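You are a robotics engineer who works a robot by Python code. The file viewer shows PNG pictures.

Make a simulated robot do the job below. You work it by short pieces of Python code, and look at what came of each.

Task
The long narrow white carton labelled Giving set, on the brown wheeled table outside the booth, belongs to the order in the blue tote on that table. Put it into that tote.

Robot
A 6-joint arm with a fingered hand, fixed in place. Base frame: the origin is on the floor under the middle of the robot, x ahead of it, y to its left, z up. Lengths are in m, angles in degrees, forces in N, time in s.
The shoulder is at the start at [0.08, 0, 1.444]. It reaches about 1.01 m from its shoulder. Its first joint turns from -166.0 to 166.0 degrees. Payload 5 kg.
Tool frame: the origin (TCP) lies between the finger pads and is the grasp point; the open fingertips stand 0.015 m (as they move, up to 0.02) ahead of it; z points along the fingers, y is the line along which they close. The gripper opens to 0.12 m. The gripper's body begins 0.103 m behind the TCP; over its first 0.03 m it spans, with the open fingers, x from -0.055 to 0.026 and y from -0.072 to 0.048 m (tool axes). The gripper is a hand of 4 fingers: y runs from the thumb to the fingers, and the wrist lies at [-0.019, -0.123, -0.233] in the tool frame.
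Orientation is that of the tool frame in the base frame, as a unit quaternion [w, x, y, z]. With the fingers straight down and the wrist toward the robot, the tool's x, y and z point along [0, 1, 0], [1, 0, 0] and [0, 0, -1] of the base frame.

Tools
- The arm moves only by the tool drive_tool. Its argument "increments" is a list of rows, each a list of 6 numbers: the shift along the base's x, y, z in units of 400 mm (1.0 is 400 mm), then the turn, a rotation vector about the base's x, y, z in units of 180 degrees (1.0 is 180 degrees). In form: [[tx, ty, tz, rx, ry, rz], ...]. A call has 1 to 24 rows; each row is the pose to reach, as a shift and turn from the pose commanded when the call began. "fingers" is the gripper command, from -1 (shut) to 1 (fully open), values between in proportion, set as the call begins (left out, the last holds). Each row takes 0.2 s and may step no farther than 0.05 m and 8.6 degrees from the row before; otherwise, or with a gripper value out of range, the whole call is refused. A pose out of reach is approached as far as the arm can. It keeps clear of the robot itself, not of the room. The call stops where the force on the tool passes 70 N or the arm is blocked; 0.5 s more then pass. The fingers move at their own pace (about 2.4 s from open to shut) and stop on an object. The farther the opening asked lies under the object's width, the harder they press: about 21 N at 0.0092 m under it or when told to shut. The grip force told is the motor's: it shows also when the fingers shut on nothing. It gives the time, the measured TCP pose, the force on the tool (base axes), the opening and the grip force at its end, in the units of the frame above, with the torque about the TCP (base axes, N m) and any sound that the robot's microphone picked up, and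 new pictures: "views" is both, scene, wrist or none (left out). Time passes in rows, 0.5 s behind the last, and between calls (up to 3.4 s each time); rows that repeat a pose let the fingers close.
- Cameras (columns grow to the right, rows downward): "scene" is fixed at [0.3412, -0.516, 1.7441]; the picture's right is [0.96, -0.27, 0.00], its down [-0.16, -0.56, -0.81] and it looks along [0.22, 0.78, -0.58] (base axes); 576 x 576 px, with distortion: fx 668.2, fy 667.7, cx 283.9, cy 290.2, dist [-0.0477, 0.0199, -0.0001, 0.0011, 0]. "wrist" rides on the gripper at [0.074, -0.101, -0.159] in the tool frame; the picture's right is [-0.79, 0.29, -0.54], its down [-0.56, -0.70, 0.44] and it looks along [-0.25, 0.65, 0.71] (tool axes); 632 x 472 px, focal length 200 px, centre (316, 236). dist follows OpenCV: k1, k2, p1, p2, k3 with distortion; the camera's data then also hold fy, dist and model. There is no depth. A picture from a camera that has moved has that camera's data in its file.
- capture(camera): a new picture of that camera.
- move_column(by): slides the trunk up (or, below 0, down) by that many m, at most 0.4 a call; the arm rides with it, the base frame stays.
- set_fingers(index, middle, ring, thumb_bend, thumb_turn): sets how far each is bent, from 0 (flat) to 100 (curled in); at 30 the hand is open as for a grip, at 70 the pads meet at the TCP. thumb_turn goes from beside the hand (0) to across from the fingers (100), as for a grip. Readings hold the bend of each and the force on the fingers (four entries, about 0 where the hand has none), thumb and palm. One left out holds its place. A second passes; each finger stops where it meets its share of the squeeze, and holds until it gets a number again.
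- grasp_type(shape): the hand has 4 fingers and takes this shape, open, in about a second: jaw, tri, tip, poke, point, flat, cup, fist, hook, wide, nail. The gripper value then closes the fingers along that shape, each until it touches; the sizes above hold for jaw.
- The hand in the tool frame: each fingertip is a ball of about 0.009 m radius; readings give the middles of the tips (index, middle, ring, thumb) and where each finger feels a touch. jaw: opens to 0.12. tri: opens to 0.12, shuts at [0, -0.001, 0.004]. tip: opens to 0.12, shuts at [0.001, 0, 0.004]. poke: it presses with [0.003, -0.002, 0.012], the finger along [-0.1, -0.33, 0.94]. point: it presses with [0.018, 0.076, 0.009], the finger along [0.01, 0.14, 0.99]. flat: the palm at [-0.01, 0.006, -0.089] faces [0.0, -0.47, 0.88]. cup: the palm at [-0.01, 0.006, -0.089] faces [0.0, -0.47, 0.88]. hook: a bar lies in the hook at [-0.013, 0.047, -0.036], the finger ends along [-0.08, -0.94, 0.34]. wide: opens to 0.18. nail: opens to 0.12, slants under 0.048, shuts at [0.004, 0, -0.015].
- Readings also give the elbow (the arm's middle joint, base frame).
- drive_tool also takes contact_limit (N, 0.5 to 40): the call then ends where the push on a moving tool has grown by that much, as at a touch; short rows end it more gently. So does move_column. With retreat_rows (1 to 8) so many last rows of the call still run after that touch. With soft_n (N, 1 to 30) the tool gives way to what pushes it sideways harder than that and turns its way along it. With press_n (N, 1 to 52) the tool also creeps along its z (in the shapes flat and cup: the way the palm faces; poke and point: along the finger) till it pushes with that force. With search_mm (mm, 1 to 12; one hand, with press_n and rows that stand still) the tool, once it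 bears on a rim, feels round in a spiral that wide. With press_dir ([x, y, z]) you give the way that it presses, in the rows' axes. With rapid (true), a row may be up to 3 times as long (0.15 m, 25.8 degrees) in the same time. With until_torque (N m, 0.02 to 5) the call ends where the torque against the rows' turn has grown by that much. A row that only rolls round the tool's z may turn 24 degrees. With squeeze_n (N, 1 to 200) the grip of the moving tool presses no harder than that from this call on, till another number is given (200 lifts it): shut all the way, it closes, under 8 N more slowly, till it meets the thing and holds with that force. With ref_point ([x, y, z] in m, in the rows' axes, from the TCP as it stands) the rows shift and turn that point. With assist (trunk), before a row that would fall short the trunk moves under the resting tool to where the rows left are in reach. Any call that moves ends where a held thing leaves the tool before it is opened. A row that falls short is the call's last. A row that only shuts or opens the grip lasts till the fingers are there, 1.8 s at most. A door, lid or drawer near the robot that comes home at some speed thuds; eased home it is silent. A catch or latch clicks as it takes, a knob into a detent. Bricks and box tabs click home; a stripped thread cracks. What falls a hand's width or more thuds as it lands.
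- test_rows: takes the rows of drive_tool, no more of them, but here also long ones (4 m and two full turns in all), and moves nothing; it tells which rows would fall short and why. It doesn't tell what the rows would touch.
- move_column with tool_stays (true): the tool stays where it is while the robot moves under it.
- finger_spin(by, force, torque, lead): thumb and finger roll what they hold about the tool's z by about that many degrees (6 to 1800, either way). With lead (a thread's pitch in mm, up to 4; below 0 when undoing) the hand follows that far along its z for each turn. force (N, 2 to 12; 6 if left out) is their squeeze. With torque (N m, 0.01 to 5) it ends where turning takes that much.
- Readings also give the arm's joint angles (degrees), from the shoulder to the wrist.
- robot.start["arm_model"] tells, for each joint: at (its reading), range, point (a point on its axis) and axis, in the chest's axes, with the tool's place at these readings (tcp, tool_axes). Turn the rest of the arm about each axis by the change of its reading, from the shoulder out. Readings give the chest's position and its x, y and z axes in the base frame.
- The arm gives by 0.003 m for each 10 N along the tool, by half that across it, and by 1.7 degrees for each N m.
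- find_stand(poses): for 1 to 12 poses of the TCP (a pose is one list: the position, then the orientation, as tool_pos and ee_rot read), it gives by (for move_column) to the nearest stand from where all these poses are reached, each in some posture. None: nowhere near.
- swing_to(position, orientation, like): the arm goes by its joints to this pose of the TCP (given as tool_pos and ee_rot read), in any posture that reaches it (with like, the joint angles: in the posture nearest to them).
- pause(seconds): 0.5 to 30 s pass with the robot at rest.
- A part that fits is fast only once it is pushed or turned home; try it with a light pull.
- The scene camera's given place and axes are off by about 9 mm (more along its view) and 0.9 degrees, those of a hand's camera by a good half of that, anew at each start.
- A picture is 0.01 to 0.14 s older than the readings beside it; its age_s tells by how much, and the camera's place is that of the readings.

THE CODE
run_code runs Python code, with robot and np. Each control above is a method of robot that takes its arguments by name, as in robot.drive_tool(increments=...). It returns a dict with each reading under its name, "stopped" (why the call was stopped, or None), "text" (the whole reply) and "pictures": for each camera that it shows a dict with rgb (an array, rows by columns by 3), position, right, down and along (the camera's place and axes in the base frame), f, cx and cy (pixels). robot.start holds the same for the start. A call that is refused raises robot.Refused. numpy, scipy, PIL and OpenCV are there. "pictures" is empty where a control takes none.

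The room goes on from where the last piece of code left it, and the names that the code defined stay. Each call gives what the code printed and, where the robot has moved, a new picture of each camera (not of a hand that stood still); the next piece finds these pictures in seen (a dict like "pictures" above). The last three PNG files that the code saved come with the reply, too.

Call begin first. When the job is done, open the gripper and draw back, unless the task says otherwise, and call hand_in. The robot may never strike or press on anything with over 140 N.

Request:
begin()

```text
The code runs in /workdir/runs/start0.
t: 0.0
tool_pos: [0.6483, 0.3029, 1.2266]
ee_rot: [0.0, 0.706, 0.708, 0.0]
force: [0.7, 0.0, -0.5]
moment: [0.03, -0.05, 0.02]
gripper_width: 0.1196
gripper_force: 0.1
shape: jaw
bend: [30.0, 30.0, 30.0, 30.0, 97.0]
finger forces: [0.0, 0.1, 0.1, 0.1, 0.0, 0.1]
fingertips: [[0.0079, 0.0677, 0.004], [-0.0135, 0.0694, 0.0056], [-0.036, 0.0688, 0.0003], [0.0, -0.07, 0.0016]]
joint angles: [-32.4, 45.7, 0.0, 103.3, -20.8, -115.0, 17.6]
elbow: [0.35, 0.1752, 1.1878]
trunk travel left (down, up): [-0.724, 0.116]
chest position: [-0.0001, 0.0011, 1.4441]
chest axes: [[1.0, 0.0004, -0.0001], [-0.0004, 1.0, -0.0001], [0.0001, 0.0001, 1.0]]
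at 0 s; pictures: scene, wrist
```

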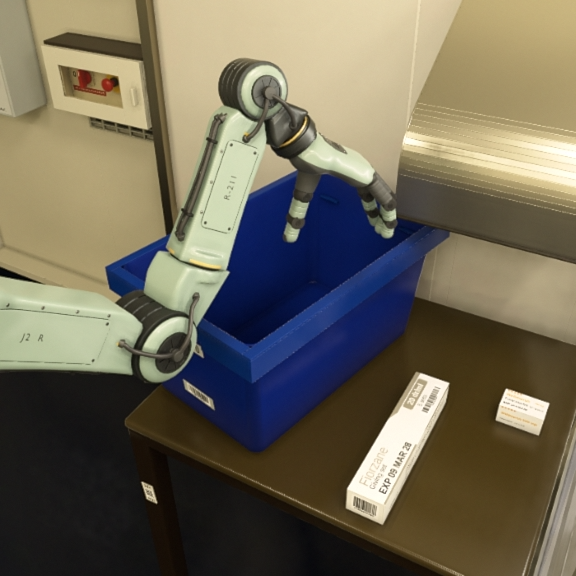

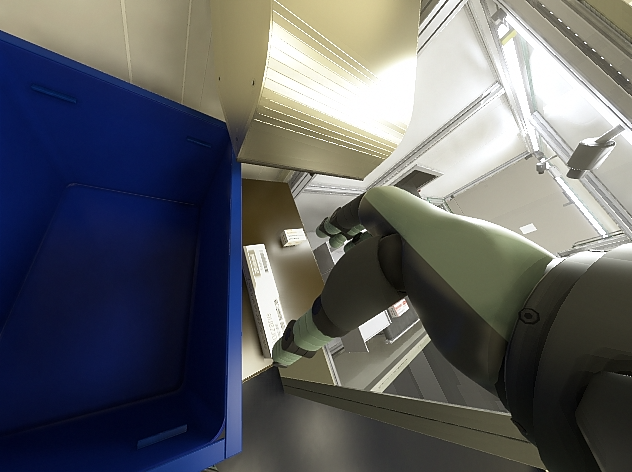

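```python
import numpy as np, cv2
from PIL import Image
s=robot.start
for k,v in s.items():
    if k!='pictures' and k!='text': print(k,v)
for c,p in s['pictures'].items():
    print(c,{k:v for k,v in p.items() if k!='rgb'},p['rgb'].shape)
Image.fromarray(s['pictures']['scene']['rgb']).resize((1440,1440),Image.LANCZOS).save('sc.png')
Image.fromarray(s['pictures']['wrist']['rgb']).resize((632*2,472*2),Image.LANCZOS).save('wr.png')
```

```text
stopped None
t 0.0
tool_pos [0.6483, 0.3029, 1.2266]
ee_rot [0.0, 0.706, 0.708, 0.0]
force [0.7, 0.0, -0.5]
moment [0.03, -0.05, 0.02]
gripper_width 0.1196
gripper_force 0.1
shape jaw
bend [30.0, 30.0, 30.0, 30.0, 97.0]
finger forces [0.0, 0.1, 0.1, 0.1, 0.0, 0.1]
fingertips [[0.0079, 0.0677, 0.004], [-0.0135, 0.0694, 0.0056], [-0.036, 0.0688, 0.0003], [0.0, -0.07, 0.0016]]
joint angles [-32.4, 45.7, 0.0, 103.3, -20.8, -115.0, 17.6]
elbow [0.35, 0.1752, 1.1878]
trunk travel left (down, up) [-0.724, 0.116]
chest position [-0.0001, 0.0011, 1.4441]
chest axes [[1.0, 0.0004, -0.0001], [-0.0004, 1.0, -0.0001], [0.0001, 0.0001, 1.0]]
arm_model {'at': [-32.39, 45.74, 0.0, 103.27, -20.82, -114.98, 17.64], 'range': [[-164.0, 164.0], [-66.0, 124.0], [0.0, 0.0], [2.0, 147.0], [-164.0, 164.0], [-115.0, 115.0], [-172.0, 172.0]], 'point': [[0.0798, -0.0002, 0.1051], [0.0799, -0.0002, 0.0001], [0.1537, 0.0467, -0.0851], [0.3489, 0.1705, -0.2563], [0.4242, 0.2183, -0.183], [0.5247, 0.282, 0.0152], [0.5668, 0.2821, -0.0407]], 'axis': [[0.0001, 0.0001, -1.0], [0.5357, -0.8444, 0.0], [0.0, 0.0, 0.0], [0.5357, -0.8444, 0.0], [0.4347, 0.2757, 0.8573], [0.2435, -0.9525, 0.1829], [0.6023, 0.0007, -0.7982]], 'slides': [False, False, False, False, False, False, False], 'tcp': [0.6477, 0.3016, -0.2177], 'tool_axes': [[-0.0016, 1.0, -0.0004], [1.0, 0.0016, 0.0007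], [0.0007, -0.0004, -1.0]]}
scene {'position': array([ 0.3412, -0.516 ,  1.7441]), 'right': array([ 0.9618, -0.2736,  0.    ]), 'down': array([-0.1592, -0.5595, -0.8134]), 'along': array([ 0.2226,  0.7823, -0.5817]), 'f': 668.2, 'cx': 283.9, 'cy': 290.2, 'fy': 667.7, 'dist': array([-0.0477,  0.0199, -0.0001,  0.0011,  0.    ]), 'model': 'radial', 'age_s': 0.072} (576, 576, 3)
wrist {'position': array([0.5472, 0.3759, 1.384 ]), 'right': array([ 0.2901, -0.7879,  0.5431]), 'down': array([-0.6983, -0.5624, -0.4428]), 'along': array([ 0.6544, -0.2508, -0.7133]), 'f': 199.9, 'cx': 316.0, 'cy': 236.0, 'age_s': 0.064} (472, 632, 3)
at 0 s; pictures: sc.png, wr.png
```

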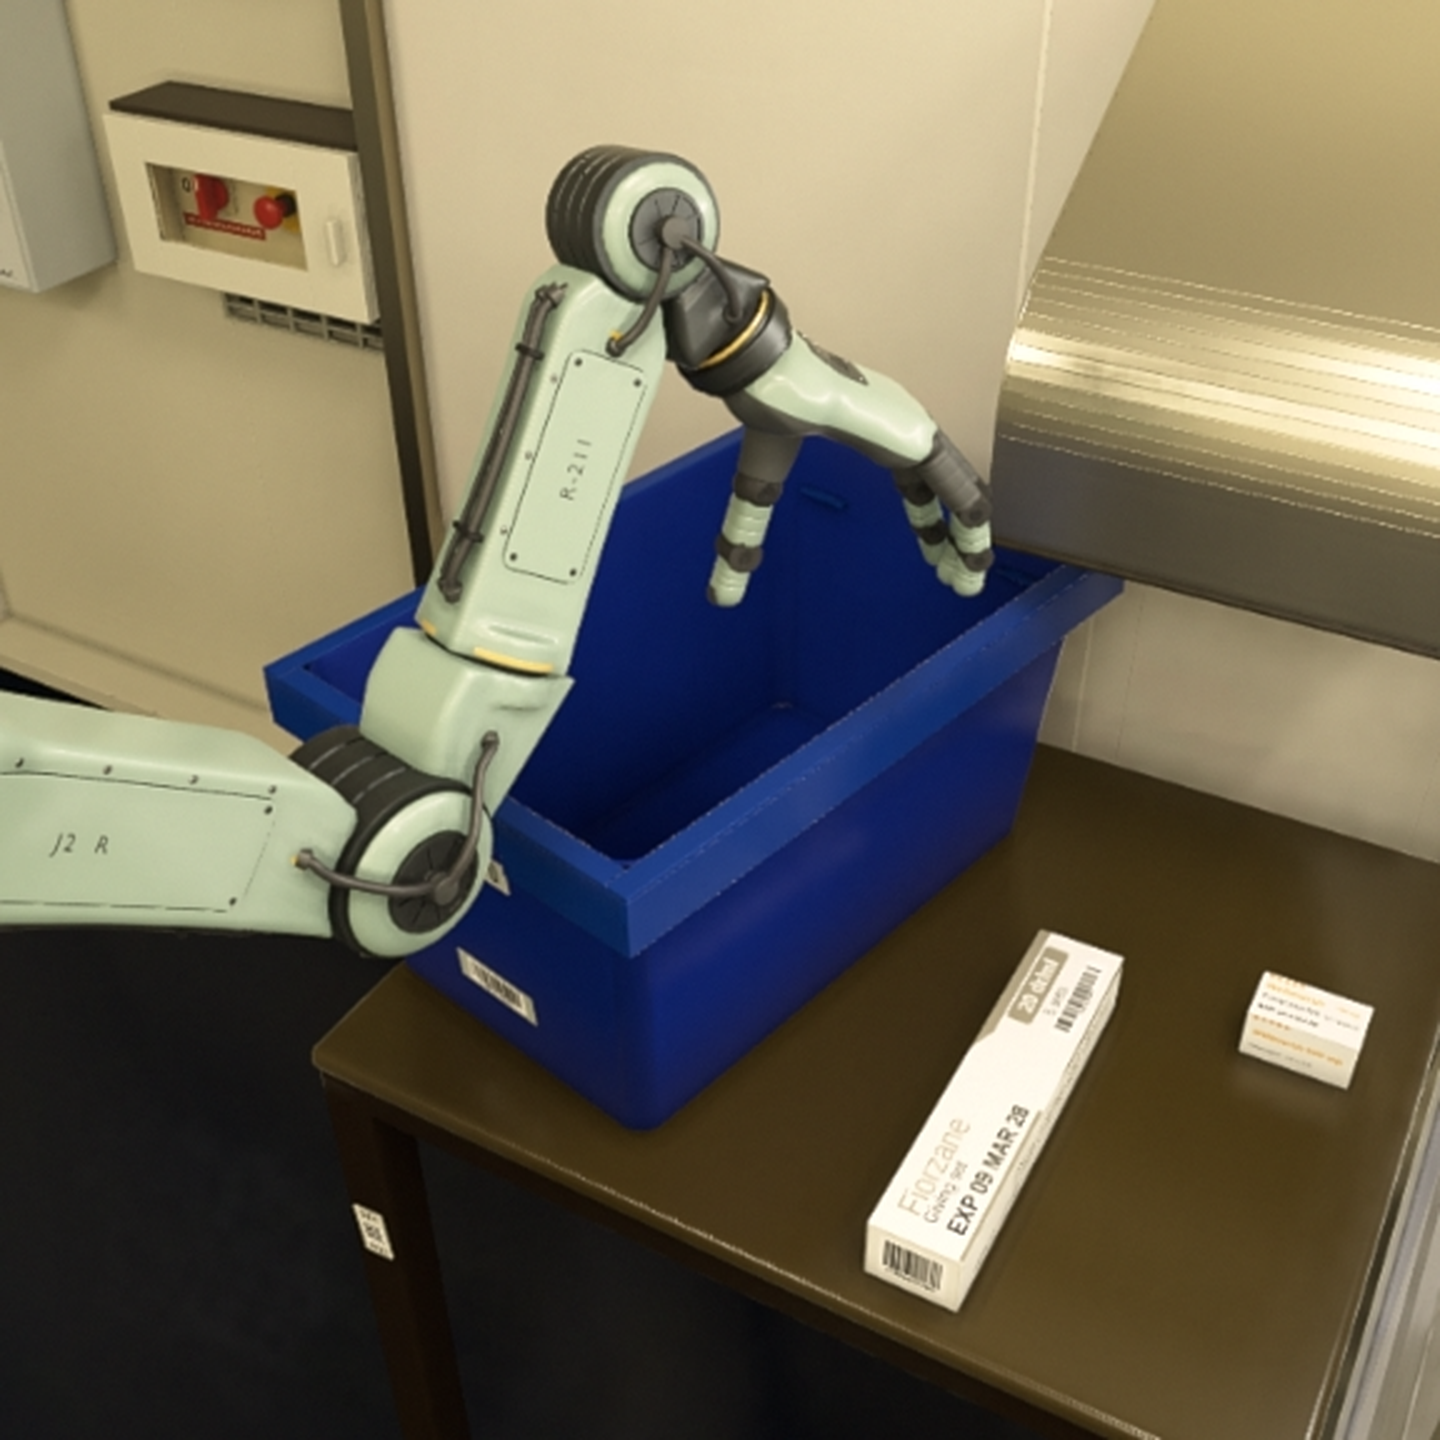

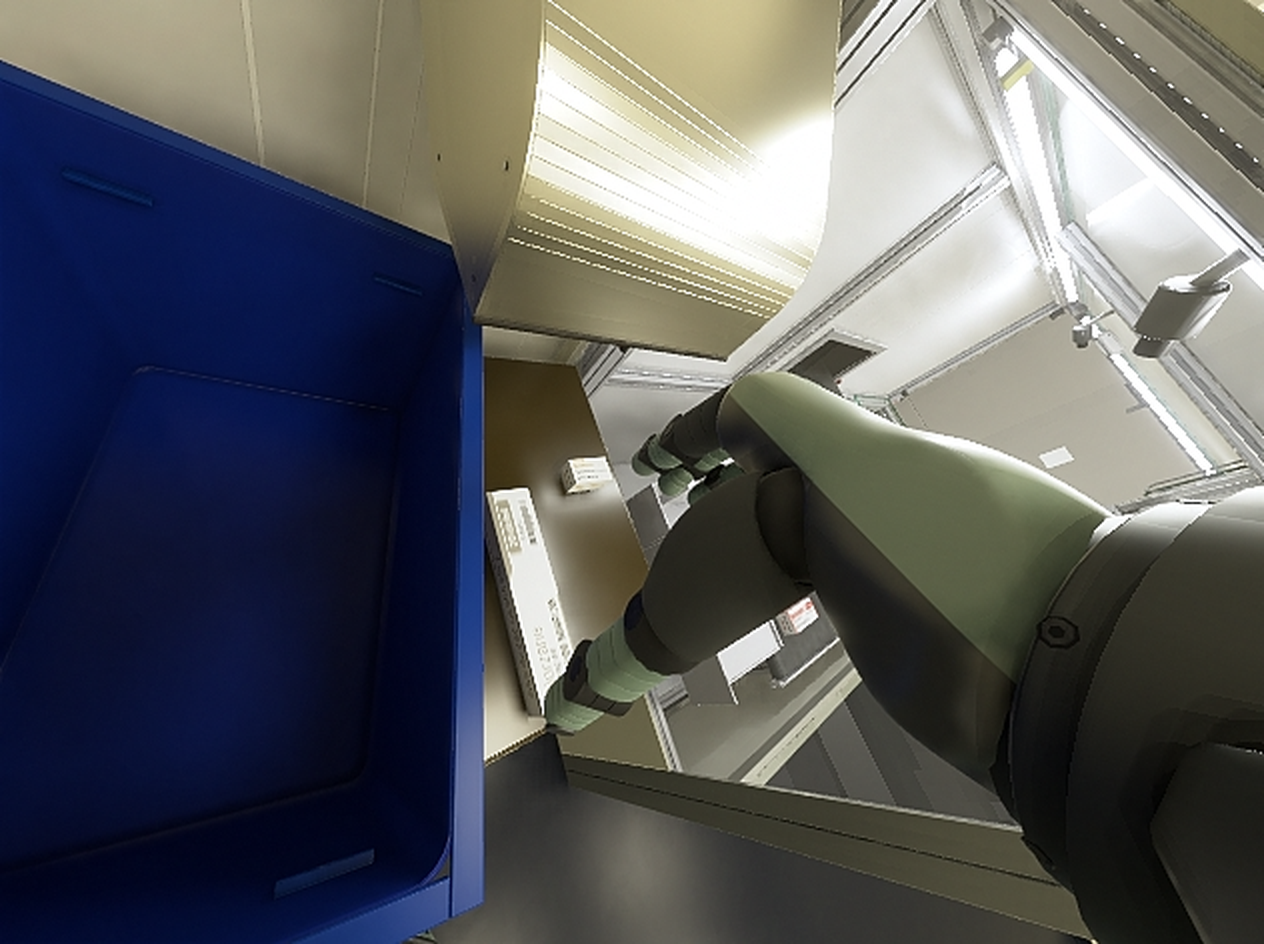

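```python
from scipy.spatial.transform import Rotation as Rot
def ray(p,u,v):
    if 'dist' in p:
        K=np.array([[p['f'],0,p['cx']],[0,p.get('fy',p['f']),p['cy']],[0,0,1]])
        x,y=cv2.undistortPoints(np.array([[[u,v]]],float),K,np.array(p['dist'],float))[0,0]
    else:
        x,y=(u-p['cx'])/p['f'],(v-p['cy'])/p['f']
    d=np.array(p['right'])*x+np.array(p['down'])*y+np.array(p['along'])
    return np.array(p['position']),d/np.linalg.norm(d)
def proj(p,X):
    X=np.atleast_2d(X)-np.array(p['position'])
    c=np.stack([X@p['right'],X@p['down'],X@p['along']],1)
    if 'dist' in p:
        K=np.array([[p['f'],0,p['cx']],[0,p.get('fy',p['f']),p['cy']],[0,0,1]])
        return cv2.projectPoints(c,np.zeros(3),np.zeros(3),K,np.array(p['dist'],float))[0][:,0]
    return np.stack([c[:,0]/c[:,2]*p['f']+p['cx'],c[:,1]/c[:,2]*p['f']+p['cy']],1)
def tri(*rs):
    A=np.zeros((3,3));b=np.zeros(3)
    for o,d in rs:
        M=np.eye(3)-np.outer(d,d);A+=M;b+=M@o
    X=np.linalg.solve(A,b)
    return X,[float(np.linalg.norm(np.cross(X-o,d))) for o,d in rs]
def onz(p,u,v,z):
    o,d=ray(p,u,v);return o+d*(z-o[2])/d[2]
def crop(p,x0,y0,x1,y1,k,name,grid=20,gamma=1.0):
    im=p['rgb'][y0:y1,x0:x1]
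    if gamma!=1: im=(255*(im/255.)**gamma).astype(np.uint8)
    im=cv2.resize(im,None,fx=k,fy=k,interpolation=cv2.INTER_CUBIC).copy()
    for x in range((x0//grid+1)*grid,x1,grid):
        X=int((x-x0+.5)*k);cv2.line(im,(X,0),(X,10),(255,0,0),1);cv2.putText(im,str(x),(X-12,22),0,.4,(255,0,0),1)
    for y in range((y0//grid+1)*grid,y1,grid):
        Y=int((y-y0+.5)*k);cv2.line(im,(0,Y),(10,Y),(255,0,0),1);cv2.putText(im,str(y),(12,Y+4),0,.4,(255,0,0),1)
    Image.fromarray(im).save(name)
S0=s['pictures']['scene'];W0=s['pictures']['wrist']
crop(S0,330,350,576,550,5,'a.png')
crop(W0,200,140,360,400,5,'b.png')
np.set_printoptions(precision=4,suppress=True)
def sp(x,y): return ((x+.5)/2.5-.5,(y+.5)/2.5-.5)
def wp(x,y): return ((x+.5)/2-.5,(y+.5)/2-.5)
for n,a,b in [('carton far L',(1041,930),(494,491)),('carton far R',(1124,957),(528,489)),('tote near corner',(627,876),(484,904)),('tote inner floor far-left',(782,703),(143,368)),('small box',(1267,971),(570,459))]:
    print(n,tri(ray(S0,*sp(*a)),ray(W0,*wp(*b))))
```

```text
carton far L (array([0.8687, 0.3735, 0.8236]), [0.00392105863362664, 0.00392105863362662])
carton far R (array([0.9171, 0.3311, 0.8149]), [0.009961145061090264, 0.00996114506109052])
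tote near corner (array([0.5032, 0.2492, 1.0729]), [0.002300540369287096, 0.002300540369287102])
tote inner floor far-left (array([0.7779, 0.7781, 0.7947]), [0.005539719730288743, 0.005539719730289039])
small box (array([1.029 , 0.2949, 0.8023]), [0.009366597534954406, 0.009366597534954472])
at 0 s; pictures: a.png, b.png
```

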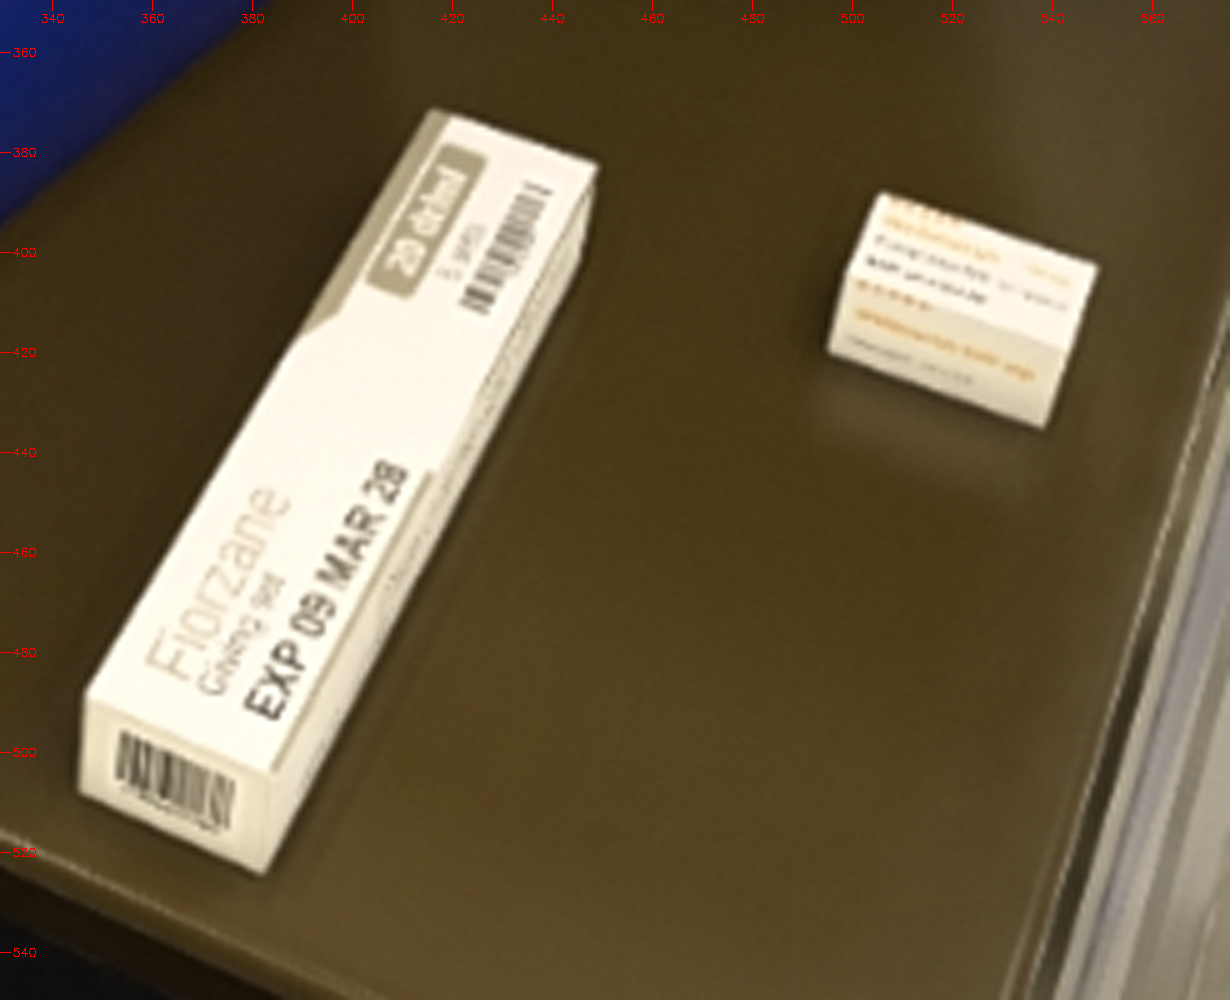

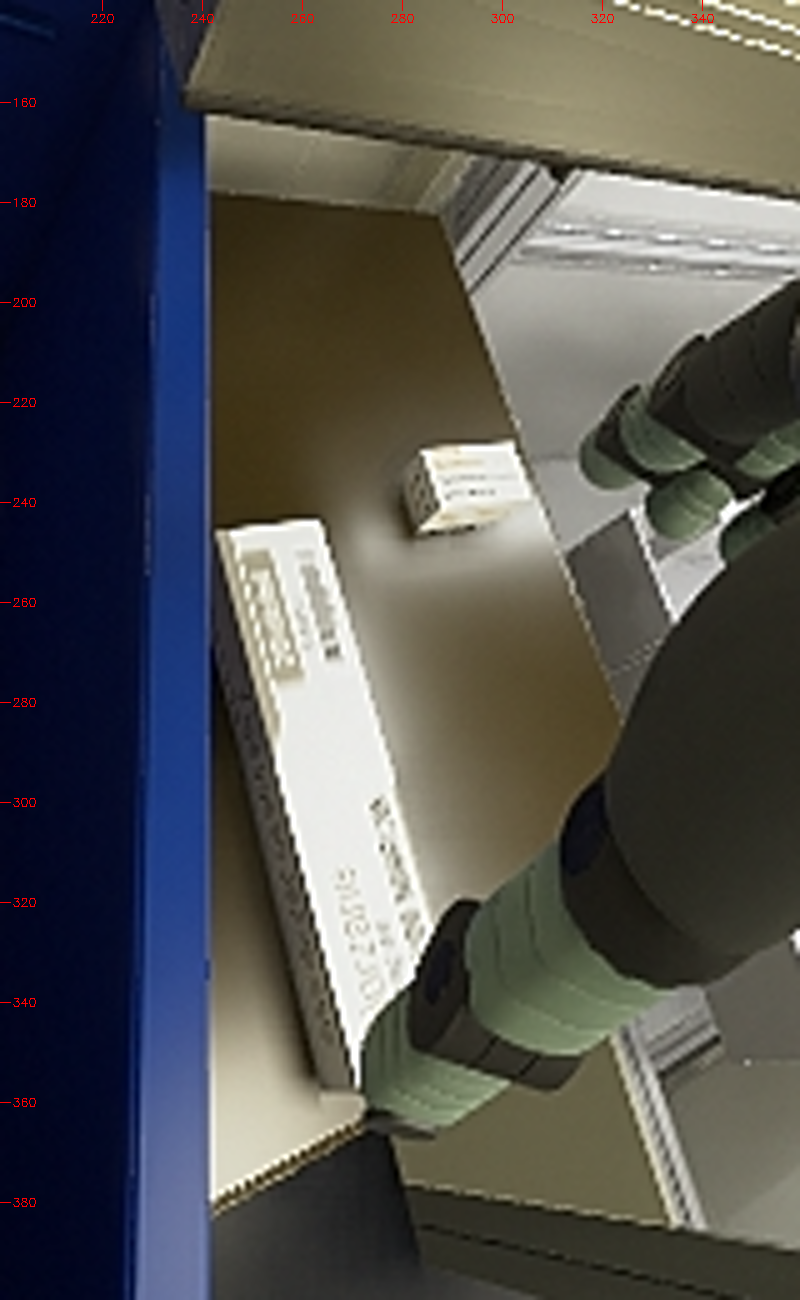

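```python
for n,a,b in [('carton far L',(416,371.3),(243,245.7)),('carton far R',(449,382.5),(263.3,243.5)),('near L top',(346.3,488.5),(270.5,357.5)),('near L bot',(345.5,508),(263.5,357.5)),('small FL',(505.8,388),(283.5,229.3)),('small FR',(549.3,402.5),(302,228)),('small NL',(498.8,404),(289.5,241))]:
    print(n,tri(ray(S0,*a),ray(W0,*b)))
print('hood corner',tri(ray(S0,*sp(992,543)),ray(W0,*wp(474,321))))
zt=0.82
for a in [(416,371.3),(449,382.5),(384.5,504.5),(346.3,488.5)]: print(onz(S0,*a,zt))
print('tote rim')
for a in [(627,876),(263,668),(1124,578),(742,428)]: print(onz(S0,*sp(*a),1.073))
print('tote base')
for a in [(640,1132),(1010,835),(405,965)]: print(onz(S0,*sp(*a),0.78))
print('table')
for a in [(312,1058),(1140,1440),(1040,745),(1440,862),(1440,1050),(1310,1440)]: print(onz(S0,*sp(*a),0.78))
print('tote rim wrist')
for a in [(484,904),(484,325),(455,250),(0,62),(405,943)]: print(onz(W0,*wp(*a),1.073))
print('tote floor wrist')
for a in [(143,368),(392,410),(362,775),(0,668),(0,865)]: print(onz(W0,*wp(*a),.79))
```

```text
carton far L (array([0.8698, 0.3816, 0.8148]), [0.007663777852194477, 0.007663777852194471])
carton far R (array([0.9189, 0.3336, 0.8129]), [0.009093156763014809, 0.009093156763014573])
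near L top (array([0.6386, 0.1575, 0.8028]), [0.0052751065709615306, 0.00527510657096165])
near L bot (array([0.6396, 0.1569, 0.749 ]), [0.005672433407499054, 0.005672433407498951])
small FL (array([1.0295, 0.2983, 0.7986]), [0.010226029438714939, 0.010226029438715045])
small FR (array([1.0897, 0.2369, 0.7989]), [0.01077547121635308, 0.010775471216353121])
small NL (array([0.9913, 0.2587, 0.8052]), [0.007321378683839265, 0.007321378683839142])
hood corner (array([0.8343, 0.473 , 1.1257]), [0.009792077688964602, 0.009792077688964304])
[0.8757 0.38   0.82  ]
[0.9251 0.3315 0.82  ]
[0.6879 0.0974 0.82  ]
[0.6385 0.1452 0.82  ]
tote rim
[0.5054 0.2484 1.073 ]
[0.3041 0.5461 1.073 ]
[0.9677 0.4911 1.073 ]
[0.7554 0.8338 1.073 ]
tote base
[0.518  0.2967 0.78  ]
[0.9257 0.5422 0.78  ]
[0.3733 0.5224 0.78  ]
table
[0.2895 0.4377 0.78  ]
[ 0.758  -0.0309  0.78  ]
[1.0114 0.6621 0.78  ]
[1.2819 0.4001 0.78  ]
[1.1415 0.2026 0.78  ]
[ 0.8603 -0.0611  0.78  ]
tote rim wrist
[0.501  0.2497 1.073 ]
[0.88   0.4791 1.073 ]
[0.9488 0.5569 1.073 ]
[0.8011 0.8136 1.073 ]
[0.4802 0.2823 1.073 ]
tote floor wrist
[0.7739 0.7809 0.79  ]
[0.9076 0.5662 0.79  ]
[0.5177 0.3158 0.79  ]
[0.4987 0.6152 0.79  ]
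[0.4022 0.5072 0.79  ]
at 0 s; pictures: none, as the robot has not moved
```

```python
am=s['arm_model']
AT=np.array(am['at']);PT=np.array(am['point']);AX=np.array(am['axis']);RG=np.array(am['range'])
TCP0=np.array(am['tcp']);TA=np.array(am['tool_axes'])
print(TA)
R0=TA.T
def fk(q,h=1.4441):
    R=np.eye(3);t=np.array([0,0.0011,h]);fr=[]
    for i in range(7):
        if np.linalg.norm(AX[i])>0:
            Ri=Rot.from_rotvec(AX[i]/np.linalg.norm(AX[i])*np.radians(q[i]-AT[i])).as_matrix()
            t=t+R@(PT[i]-Ri@PT[i]);R=R@Ri
        fr.append((R.copy(),t.copy()))
    return R@TCP0+t,R@R0,fr
def q2R(q): return Rot.from_quat([q[1],q[2],q[3],q[0]]).as_matrix()
def R2q(R):
    x,y,z,w=Rot.from_matrix(R).as_quat();return [float(w),float(x),float(y),float(z)]
print(fk(s['joint angles'])[:2],q2R(s['ee_rot']))
print('hood',[onz(W0,*wp(*a),1.126) for a in [(474,321),(727,358)]],[onz(S0,*sp(*a),1.126) for a in [(992,543),(1440,657)]])
print('table wrist',[onz(W0,*a,.76) for a in [(241,178),(287.5,182),(324,285),(241,382),(272,365)]])
print('table scene',[onz(S0,*sp(*a),.76) for a in [(312,1058),(1140,1440),(1040,745),(1440,862),(1440,1050),(1310,1440)]])
cur=dict(p=np.array(s['tool_pos']),R=q2R(s['ee_rot']))
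def rows_to(p,R,p0=None,R0_=None,step=0.03,ang=5.):
    p0=cur['p'] if p0 is None else p0;Ra=cur['R'] if R0_ is None else R0_
    d=np.array(p)-p0;rv=Rot.from_matrix(R@Ra.T).as_rotvec()
    n=int(max(1,np.ceil(np.linalg.norm(d)/step),np.ceil(np.degrees(np.linalg.norm(rv))/ang)))
    return [[*map(float,d*(i/n)/0.4),*map(float,rv*(i/n)/np.pi)] for i in range(1,n+1)]
Rd=np.array([[0,1,0],[1,0,0],[0,0,-1.]]).T
def Rz(a): return Rot.from_euler('z',a,degrees=True).as_matrix()
r=robot.test_rows(increments=rows_to([0.60,0.10,1.18],Rz(-20)@Rd));print(r['text'])
```

```text
[[-0.0016  1.     -0.0004]
 [ 1.      0.0016  0.0007]
 [ 0.0007 -0.0004 -1.    ]]
(array([0.6474, 0.3027, 1.2261]), array([[-0.0026,  1.    ,  0.0001],
       [ 1.    ,  0.0026, -0.0008],
       [-0.0008,  0.0001, -1.    ]])) [[-0.0028  1.      0.    ]
 [ 1.      0.0028  0.    ]
 [ 0.      0.     -1.    ]]
hood [array([0.8198, 0.469 , 1.126 ]), array([1.067 , 0.2205, 1.126 ])] [array([0.8464, 0.4855, 1.126 ]), array([1.0773, 0.2574, 1.126 ])]
table wrist [array([1.1392, 0.5405, 0.76  ]), array([1.2926, 0.3884, 0.76  ]), array([0.9331, 0.0482, 0.76  ]), array([0.5651, 0.1918, 0.76  ]), array([0.6253, 0.1303, 0.76  ])]
table scene [array([0.2884, 0.4575, 0.76  ]), array([ 0.7666, -0.0208,  0.76  ]), array([1.0253, 0.6865, 0.76  ]), array([1.3014, 0.4191, 0.76  ]), array([1.1581, 0.2175, 0.76  ]), array([ 0.8711, -0.0516,  0.76  ])]
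would fall short: row 1, 2, 3, 4, 5, 6, 7, 8 (row 1: joint 5 at its end (1 is at the shoulder); short by 0.018 m and 2.0 degrees; the last pose is in reach with the trunk moved by 0.1 m; with assist the robot looks for a place from which the rows are in reach)
fingertips at the last pose, as now bent (base frame): [[0.666, 0.083, 1.176], [0.66, 0.062, 1.175], [0.652, 0.041, 1.18], [0.535, 0.122, 1.178]]
at 0 s; pictures: scene, wrist
```

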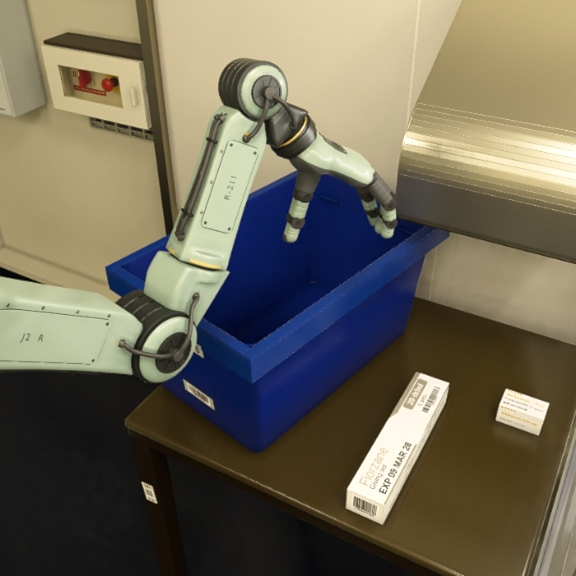

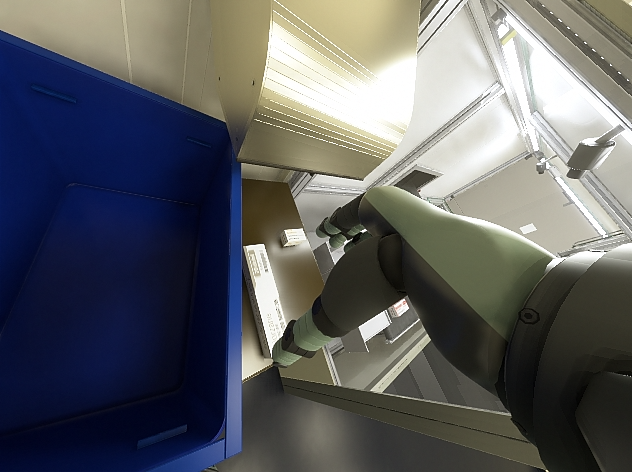

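```python
from scipy.optimize import least_squares
IDX=[0,1,3,4,5,6]
def ik(p,R,q0,h):
    def f(x):
        q=np.zeros(7);q[IDX]=x
        P,Q,_=fk(q,h)
        return np.r_[P-p,0.2*Rot.from_matrix(Q@R.T).as_rotvec()]
    x0=np.clip(np.array(q0,float)[IDX],RG[IDX,0]+1e-3,RG[IDX,1]-1e-3)
    r=least_squares(f,x0,bounds=(RG[IDX,0],RG[IDX,1]),x_scale=50,xtol=1e-9,ftol=1e-10,gtol=1e-12,max_nfev=80)
    q=np.zeros(7);q[IDX]=r.x
    return q,float(np.linalg.norm(r.fun))
log=[]
def upd(r,show=True):
    cur['p']=np.array(r['tool_pos']);cur['R']=q2R(r['ee_rot']);cur['q']=np.array(r['joint angles']);cur['h']=r['chest position'][2];cur['r']=r
    log.append(r)
    if show: print({k:r.get(k) for k in ['stopped','t','tool_pos','ee_rot','force','moment','gripper_width','gripper_force','joint angles','elbow','chest position']})
    return r
r=upd(robot.move_column(by=0.10,tool_stays=True));print(r['text'])
for p,R in [([0.60,0.10,1.18],Rz(-20)@Rd),([0.62,0.10,1.10],Rz(-20)@Rd),([0.6,0.45,1.22],Rz(20)@Rd)]:
    print(ik(np.array(p),R,cur['q'],cur['h']))
```

```text
{'stopped': None, 't': 2.1, 'tool_pos': [0.6484, 0.3014, 1.2254], 'ee_rot': [0.001, 0.706, 0.708, -0.001], 'force': [-0.5, 0.2, -0.7], 'moment': [0.01, -0.03, -0.02], 'gripper_width': 0.1198, 'gripper_force': 0.0, 'joint angles': [-32.4, 35.4, 0.0, 101.7, -19.4, -103.8, 22.0], 'elbow': [0.3064, 0.1422, 1.2353], 'chest position': [0.0, 0.0003, 1.5457]}
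t: 2.1
tool_pos: [0.6484, 0.3014, 1.2254]
ee_rot: [0.001, 0.706, 0.708, -0.001]
force: [-0.5, 0.2, -0.7]
moment: [0.01, -0.03, -0.02]
gripper_width: 0.1198
gripper_force: 0.0
shape: jaw
bend: [30.0, 30.0, 30.0, 30.0, 97.0]
finger forces: [0.0, 0.0, 0.0, 0.0, 0.1, 0.1]
fingertips: [[0.0079, 0.0677, 0.004], [-0.0135, 0.0694, 0.0056], [-0.036, 0.0688, 0.0003], [0.0, -0.07, 0.0016]]
joint angles: [-32.4, 35.4, 0.0, 101.7, -19.4, -103.8, 22.0]
elbow: [0.3064, 0.1422, 1.2353]
trunk travel left (down, up): [-0.824, 0.016]
chest position: [0.0, 0.0003, 1.5457]
chest axes: [[1.0, 0.0, 0.0], [0.0, 1.0, -0.0001], [0.0, 0.0001, 1.0]]
(array([ -17.1481,   19.3254,    0.    ,  121.371 ,  -22.5129, -108.3134,
         23.7538]), 2.626467705213483e-16)
(array([-16.3727,  14.5362,   0.    , 112.0483, -20.9978, -94.9899,
        28.5485]), 8.14056351862808e-14)
(array([-43.3817,  39.172 ,   0.    ,  92.7487, -13.9269, -97.0471,
        17.3055]), 3.6115334369070557e-16)
at 2 s; pictures: scene, wrist
```

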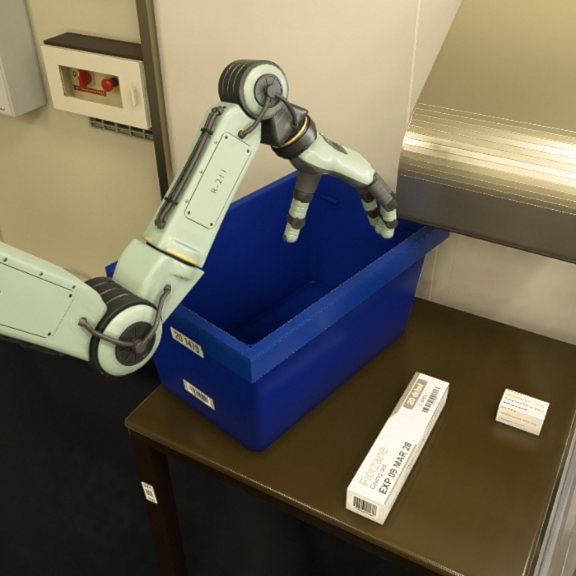

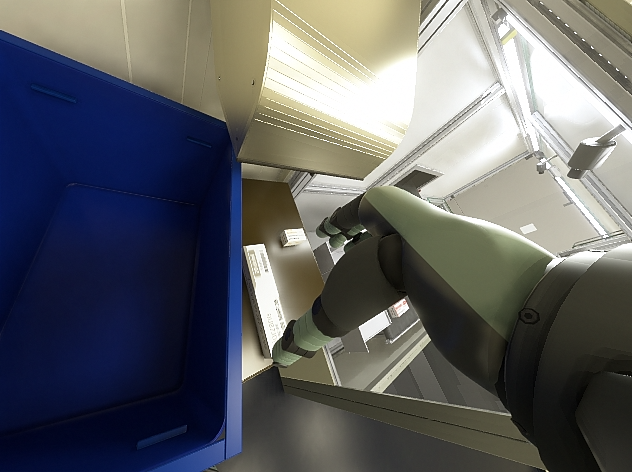

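```python
def go(p,R,views='both',step=0.03,ang=5.,hold=1,**kw):
    rows=rows_to(p,R,step=step,ang=ang)
    rows=rows+[rows[-1]]*hold
    assert len(rows)<=24,len(rows)
    r=robot.drive_tool(increments=rows,views=views,**kw) if views else robot.drive_tool(increments=rows,**kw)
    return upd(r)
V={0:dict(scene=S0,wrist=W0,r=s)}
def snap(k):
    a=robot.capture(camera='wrist');b=robot.capture(camera='scene')
    V[k]=dict(wrist=a['pictures']['wrist'],scene=b['pictures']['scene'],r=cur['r'])
    return V[k]
def big(p,name,k=2,gamma=1):
    crop(p,0,0,p['rgb'].shape[1],p['rgb'].shape[0],k,name,grid=50,gamma=gamma)
go([0.56,0.42,1.24],Rz(25)@Rd,views=None);snap(1);big(V[1]['wrist'],'a.png',gamma=.7)
go([0.58,0.20,1.22],Rz(10)@Rd,views=None);snap(2);big(V[2]['wrist'],'b.png',gamma=.7)
go([0.60,0.05,1.18],Rz(10)@Rd,views=None);snap(3);big(V[3]['wrist'],'c.png',gamma=.7)
```

```text
{'stopped': None, 't': 3.8, 'tool_pos': [0.5598, 0.4181, 1.2433], 'ee_rot': [-0.001, 0.537, 0.844, -0.001], 'force': [0.0, -0.5, -0.1], 'moment': [0.0, 0.0, 0.01], 'gripper_width': 0.1198, 'gripper_force': 0.0, 'joint angles': [-42.8, 35.8, 0.0, 105.0, -10.8, -105.0, 11.5], 'elbow': [0.2775, 0.1835, 1.2371], 'chest position': [0.0008, -0.0015, 1.5449]}
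{'stopped': None, 't': 6.2, 'tool_pos': [0.5776, 0.203, 1.2182], 'ee_rot': [-0.001, 0.643, 0.766, 0.002], 'force': [0.0, -0.2, 0.0], 'moment': [0.0, 0.0, -0.01], 'gripper_width': 0.1198, 'gripper_force': 0.0, 'joint angles': [-23.0, 23.1, 0.0, 124.0, -8.1, -110.3, 7.7], 'elbow': [0.2617, 0.0769, 1.1887], 'chest position': [0.0004, -0.001, 1.5461]}
{'stopped': None, 't': 7.9, 'tool_pos': [0.6014, 0.0485, 1.1793], 'ee_rot': [-0.001, 0.642, 0.767, 0.0], 'force': [-0.2, -0.2, 0.4], 'moment': [-0.01, -0.01, 0.0], 'gripper_width': 0.1198, 'gripper_force': 0.0, 'joint angles': [-1.1, 18.1, 0.0, 123.7, 5.6, -105.0, -5.7], 'elbow': [0.2421, 0.0015, 1.1702], 'chest position': [0.0004, -0.0013, 1.5461]}
at 8 s; pictures: scene, wrist, a.png, b.png, c.png
```

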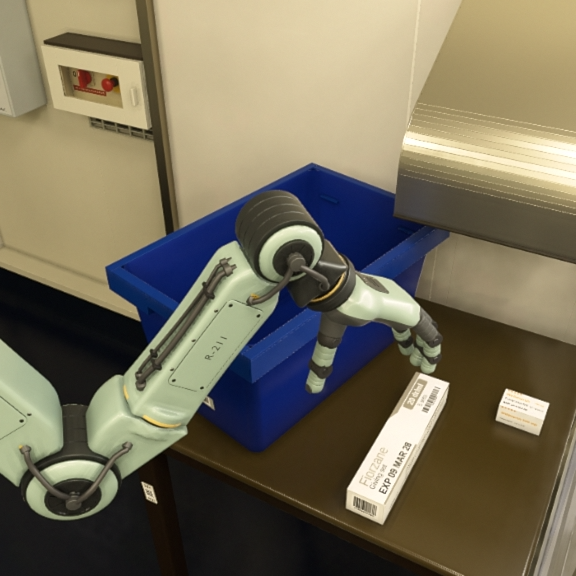

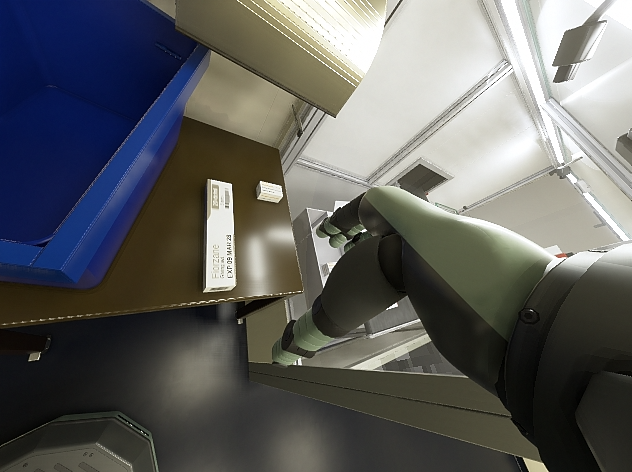

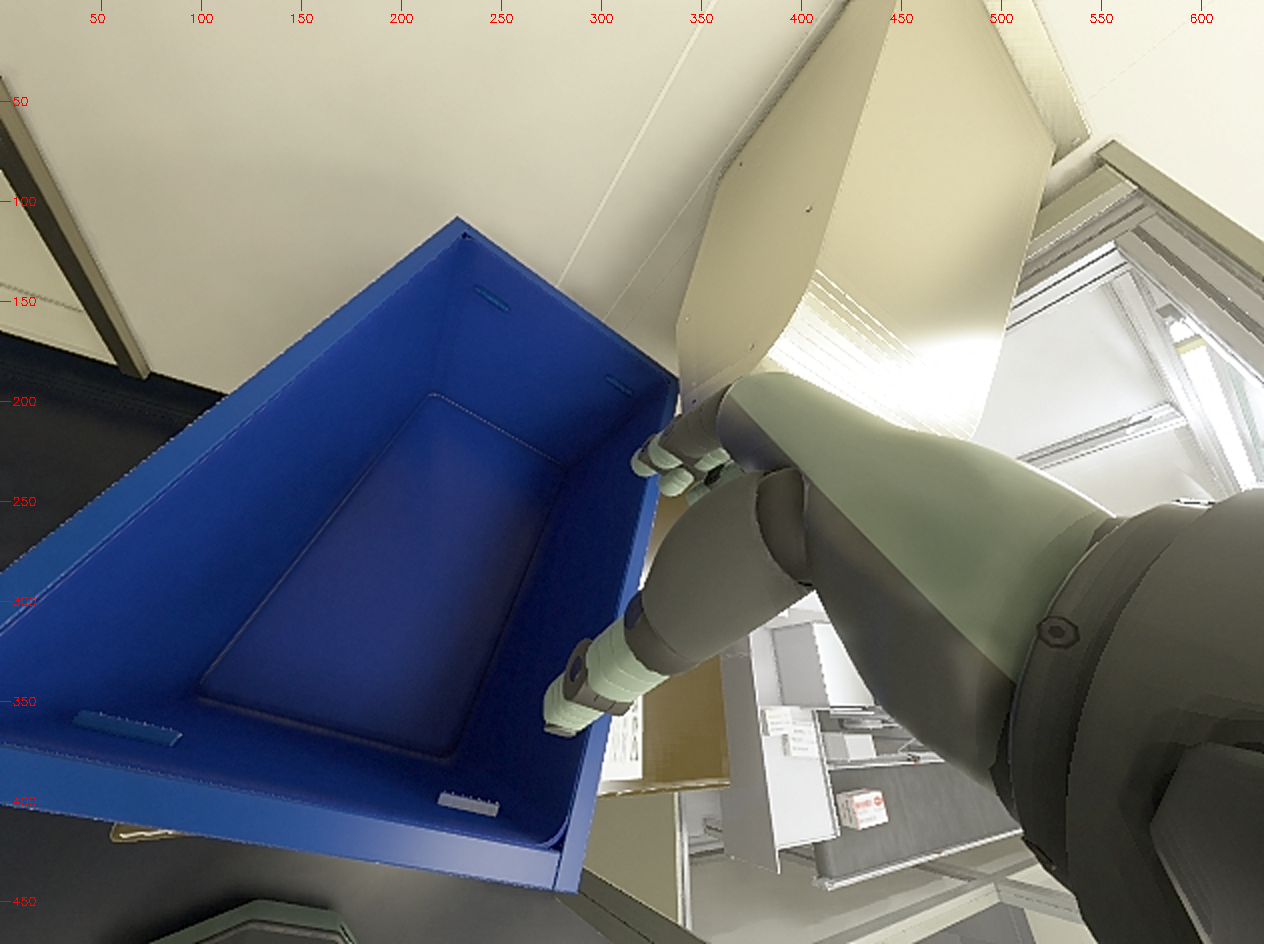

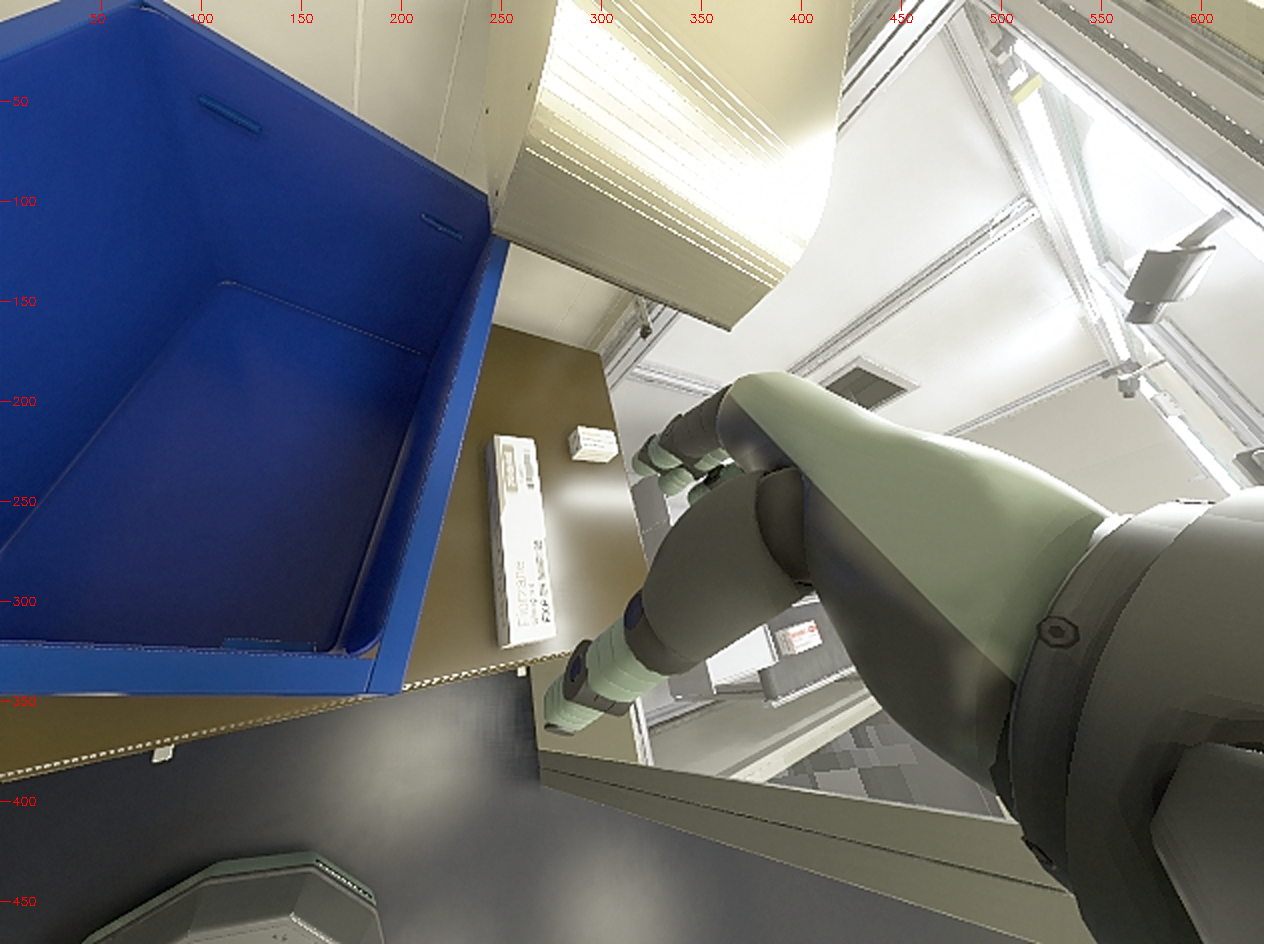

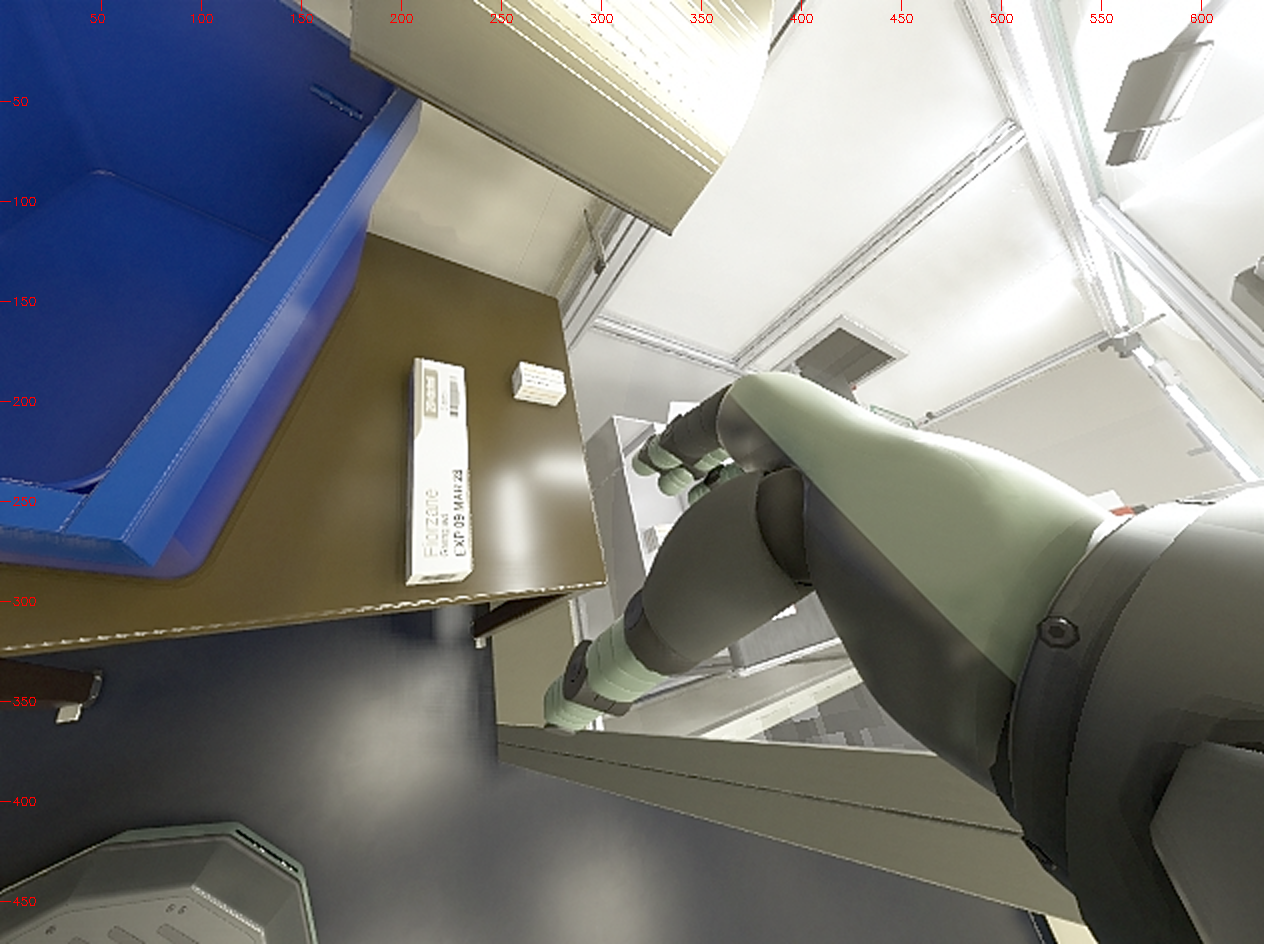

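```python
crop(V[2]['wrist'],220,160,340,345,6,'a.png',grid=10)
crop(V[3]['wrist'],180,135,320,310,6,'b.png',grid=10)
crop(V[3]['scene'],90,150,470,470,3,'c.png',grid=20,gamma=.7)
for k,uv in [(3,(249,380)),(2,(270.5,392))]: print(onz(V[k]['wrist'],*uv,0))
```

```text
[ 0.6183 -0.3085  0.    ]
[ 0.6189 -0.3097 -0.    ]
at 8 s; pictures: a.png, b.png, c.png
```

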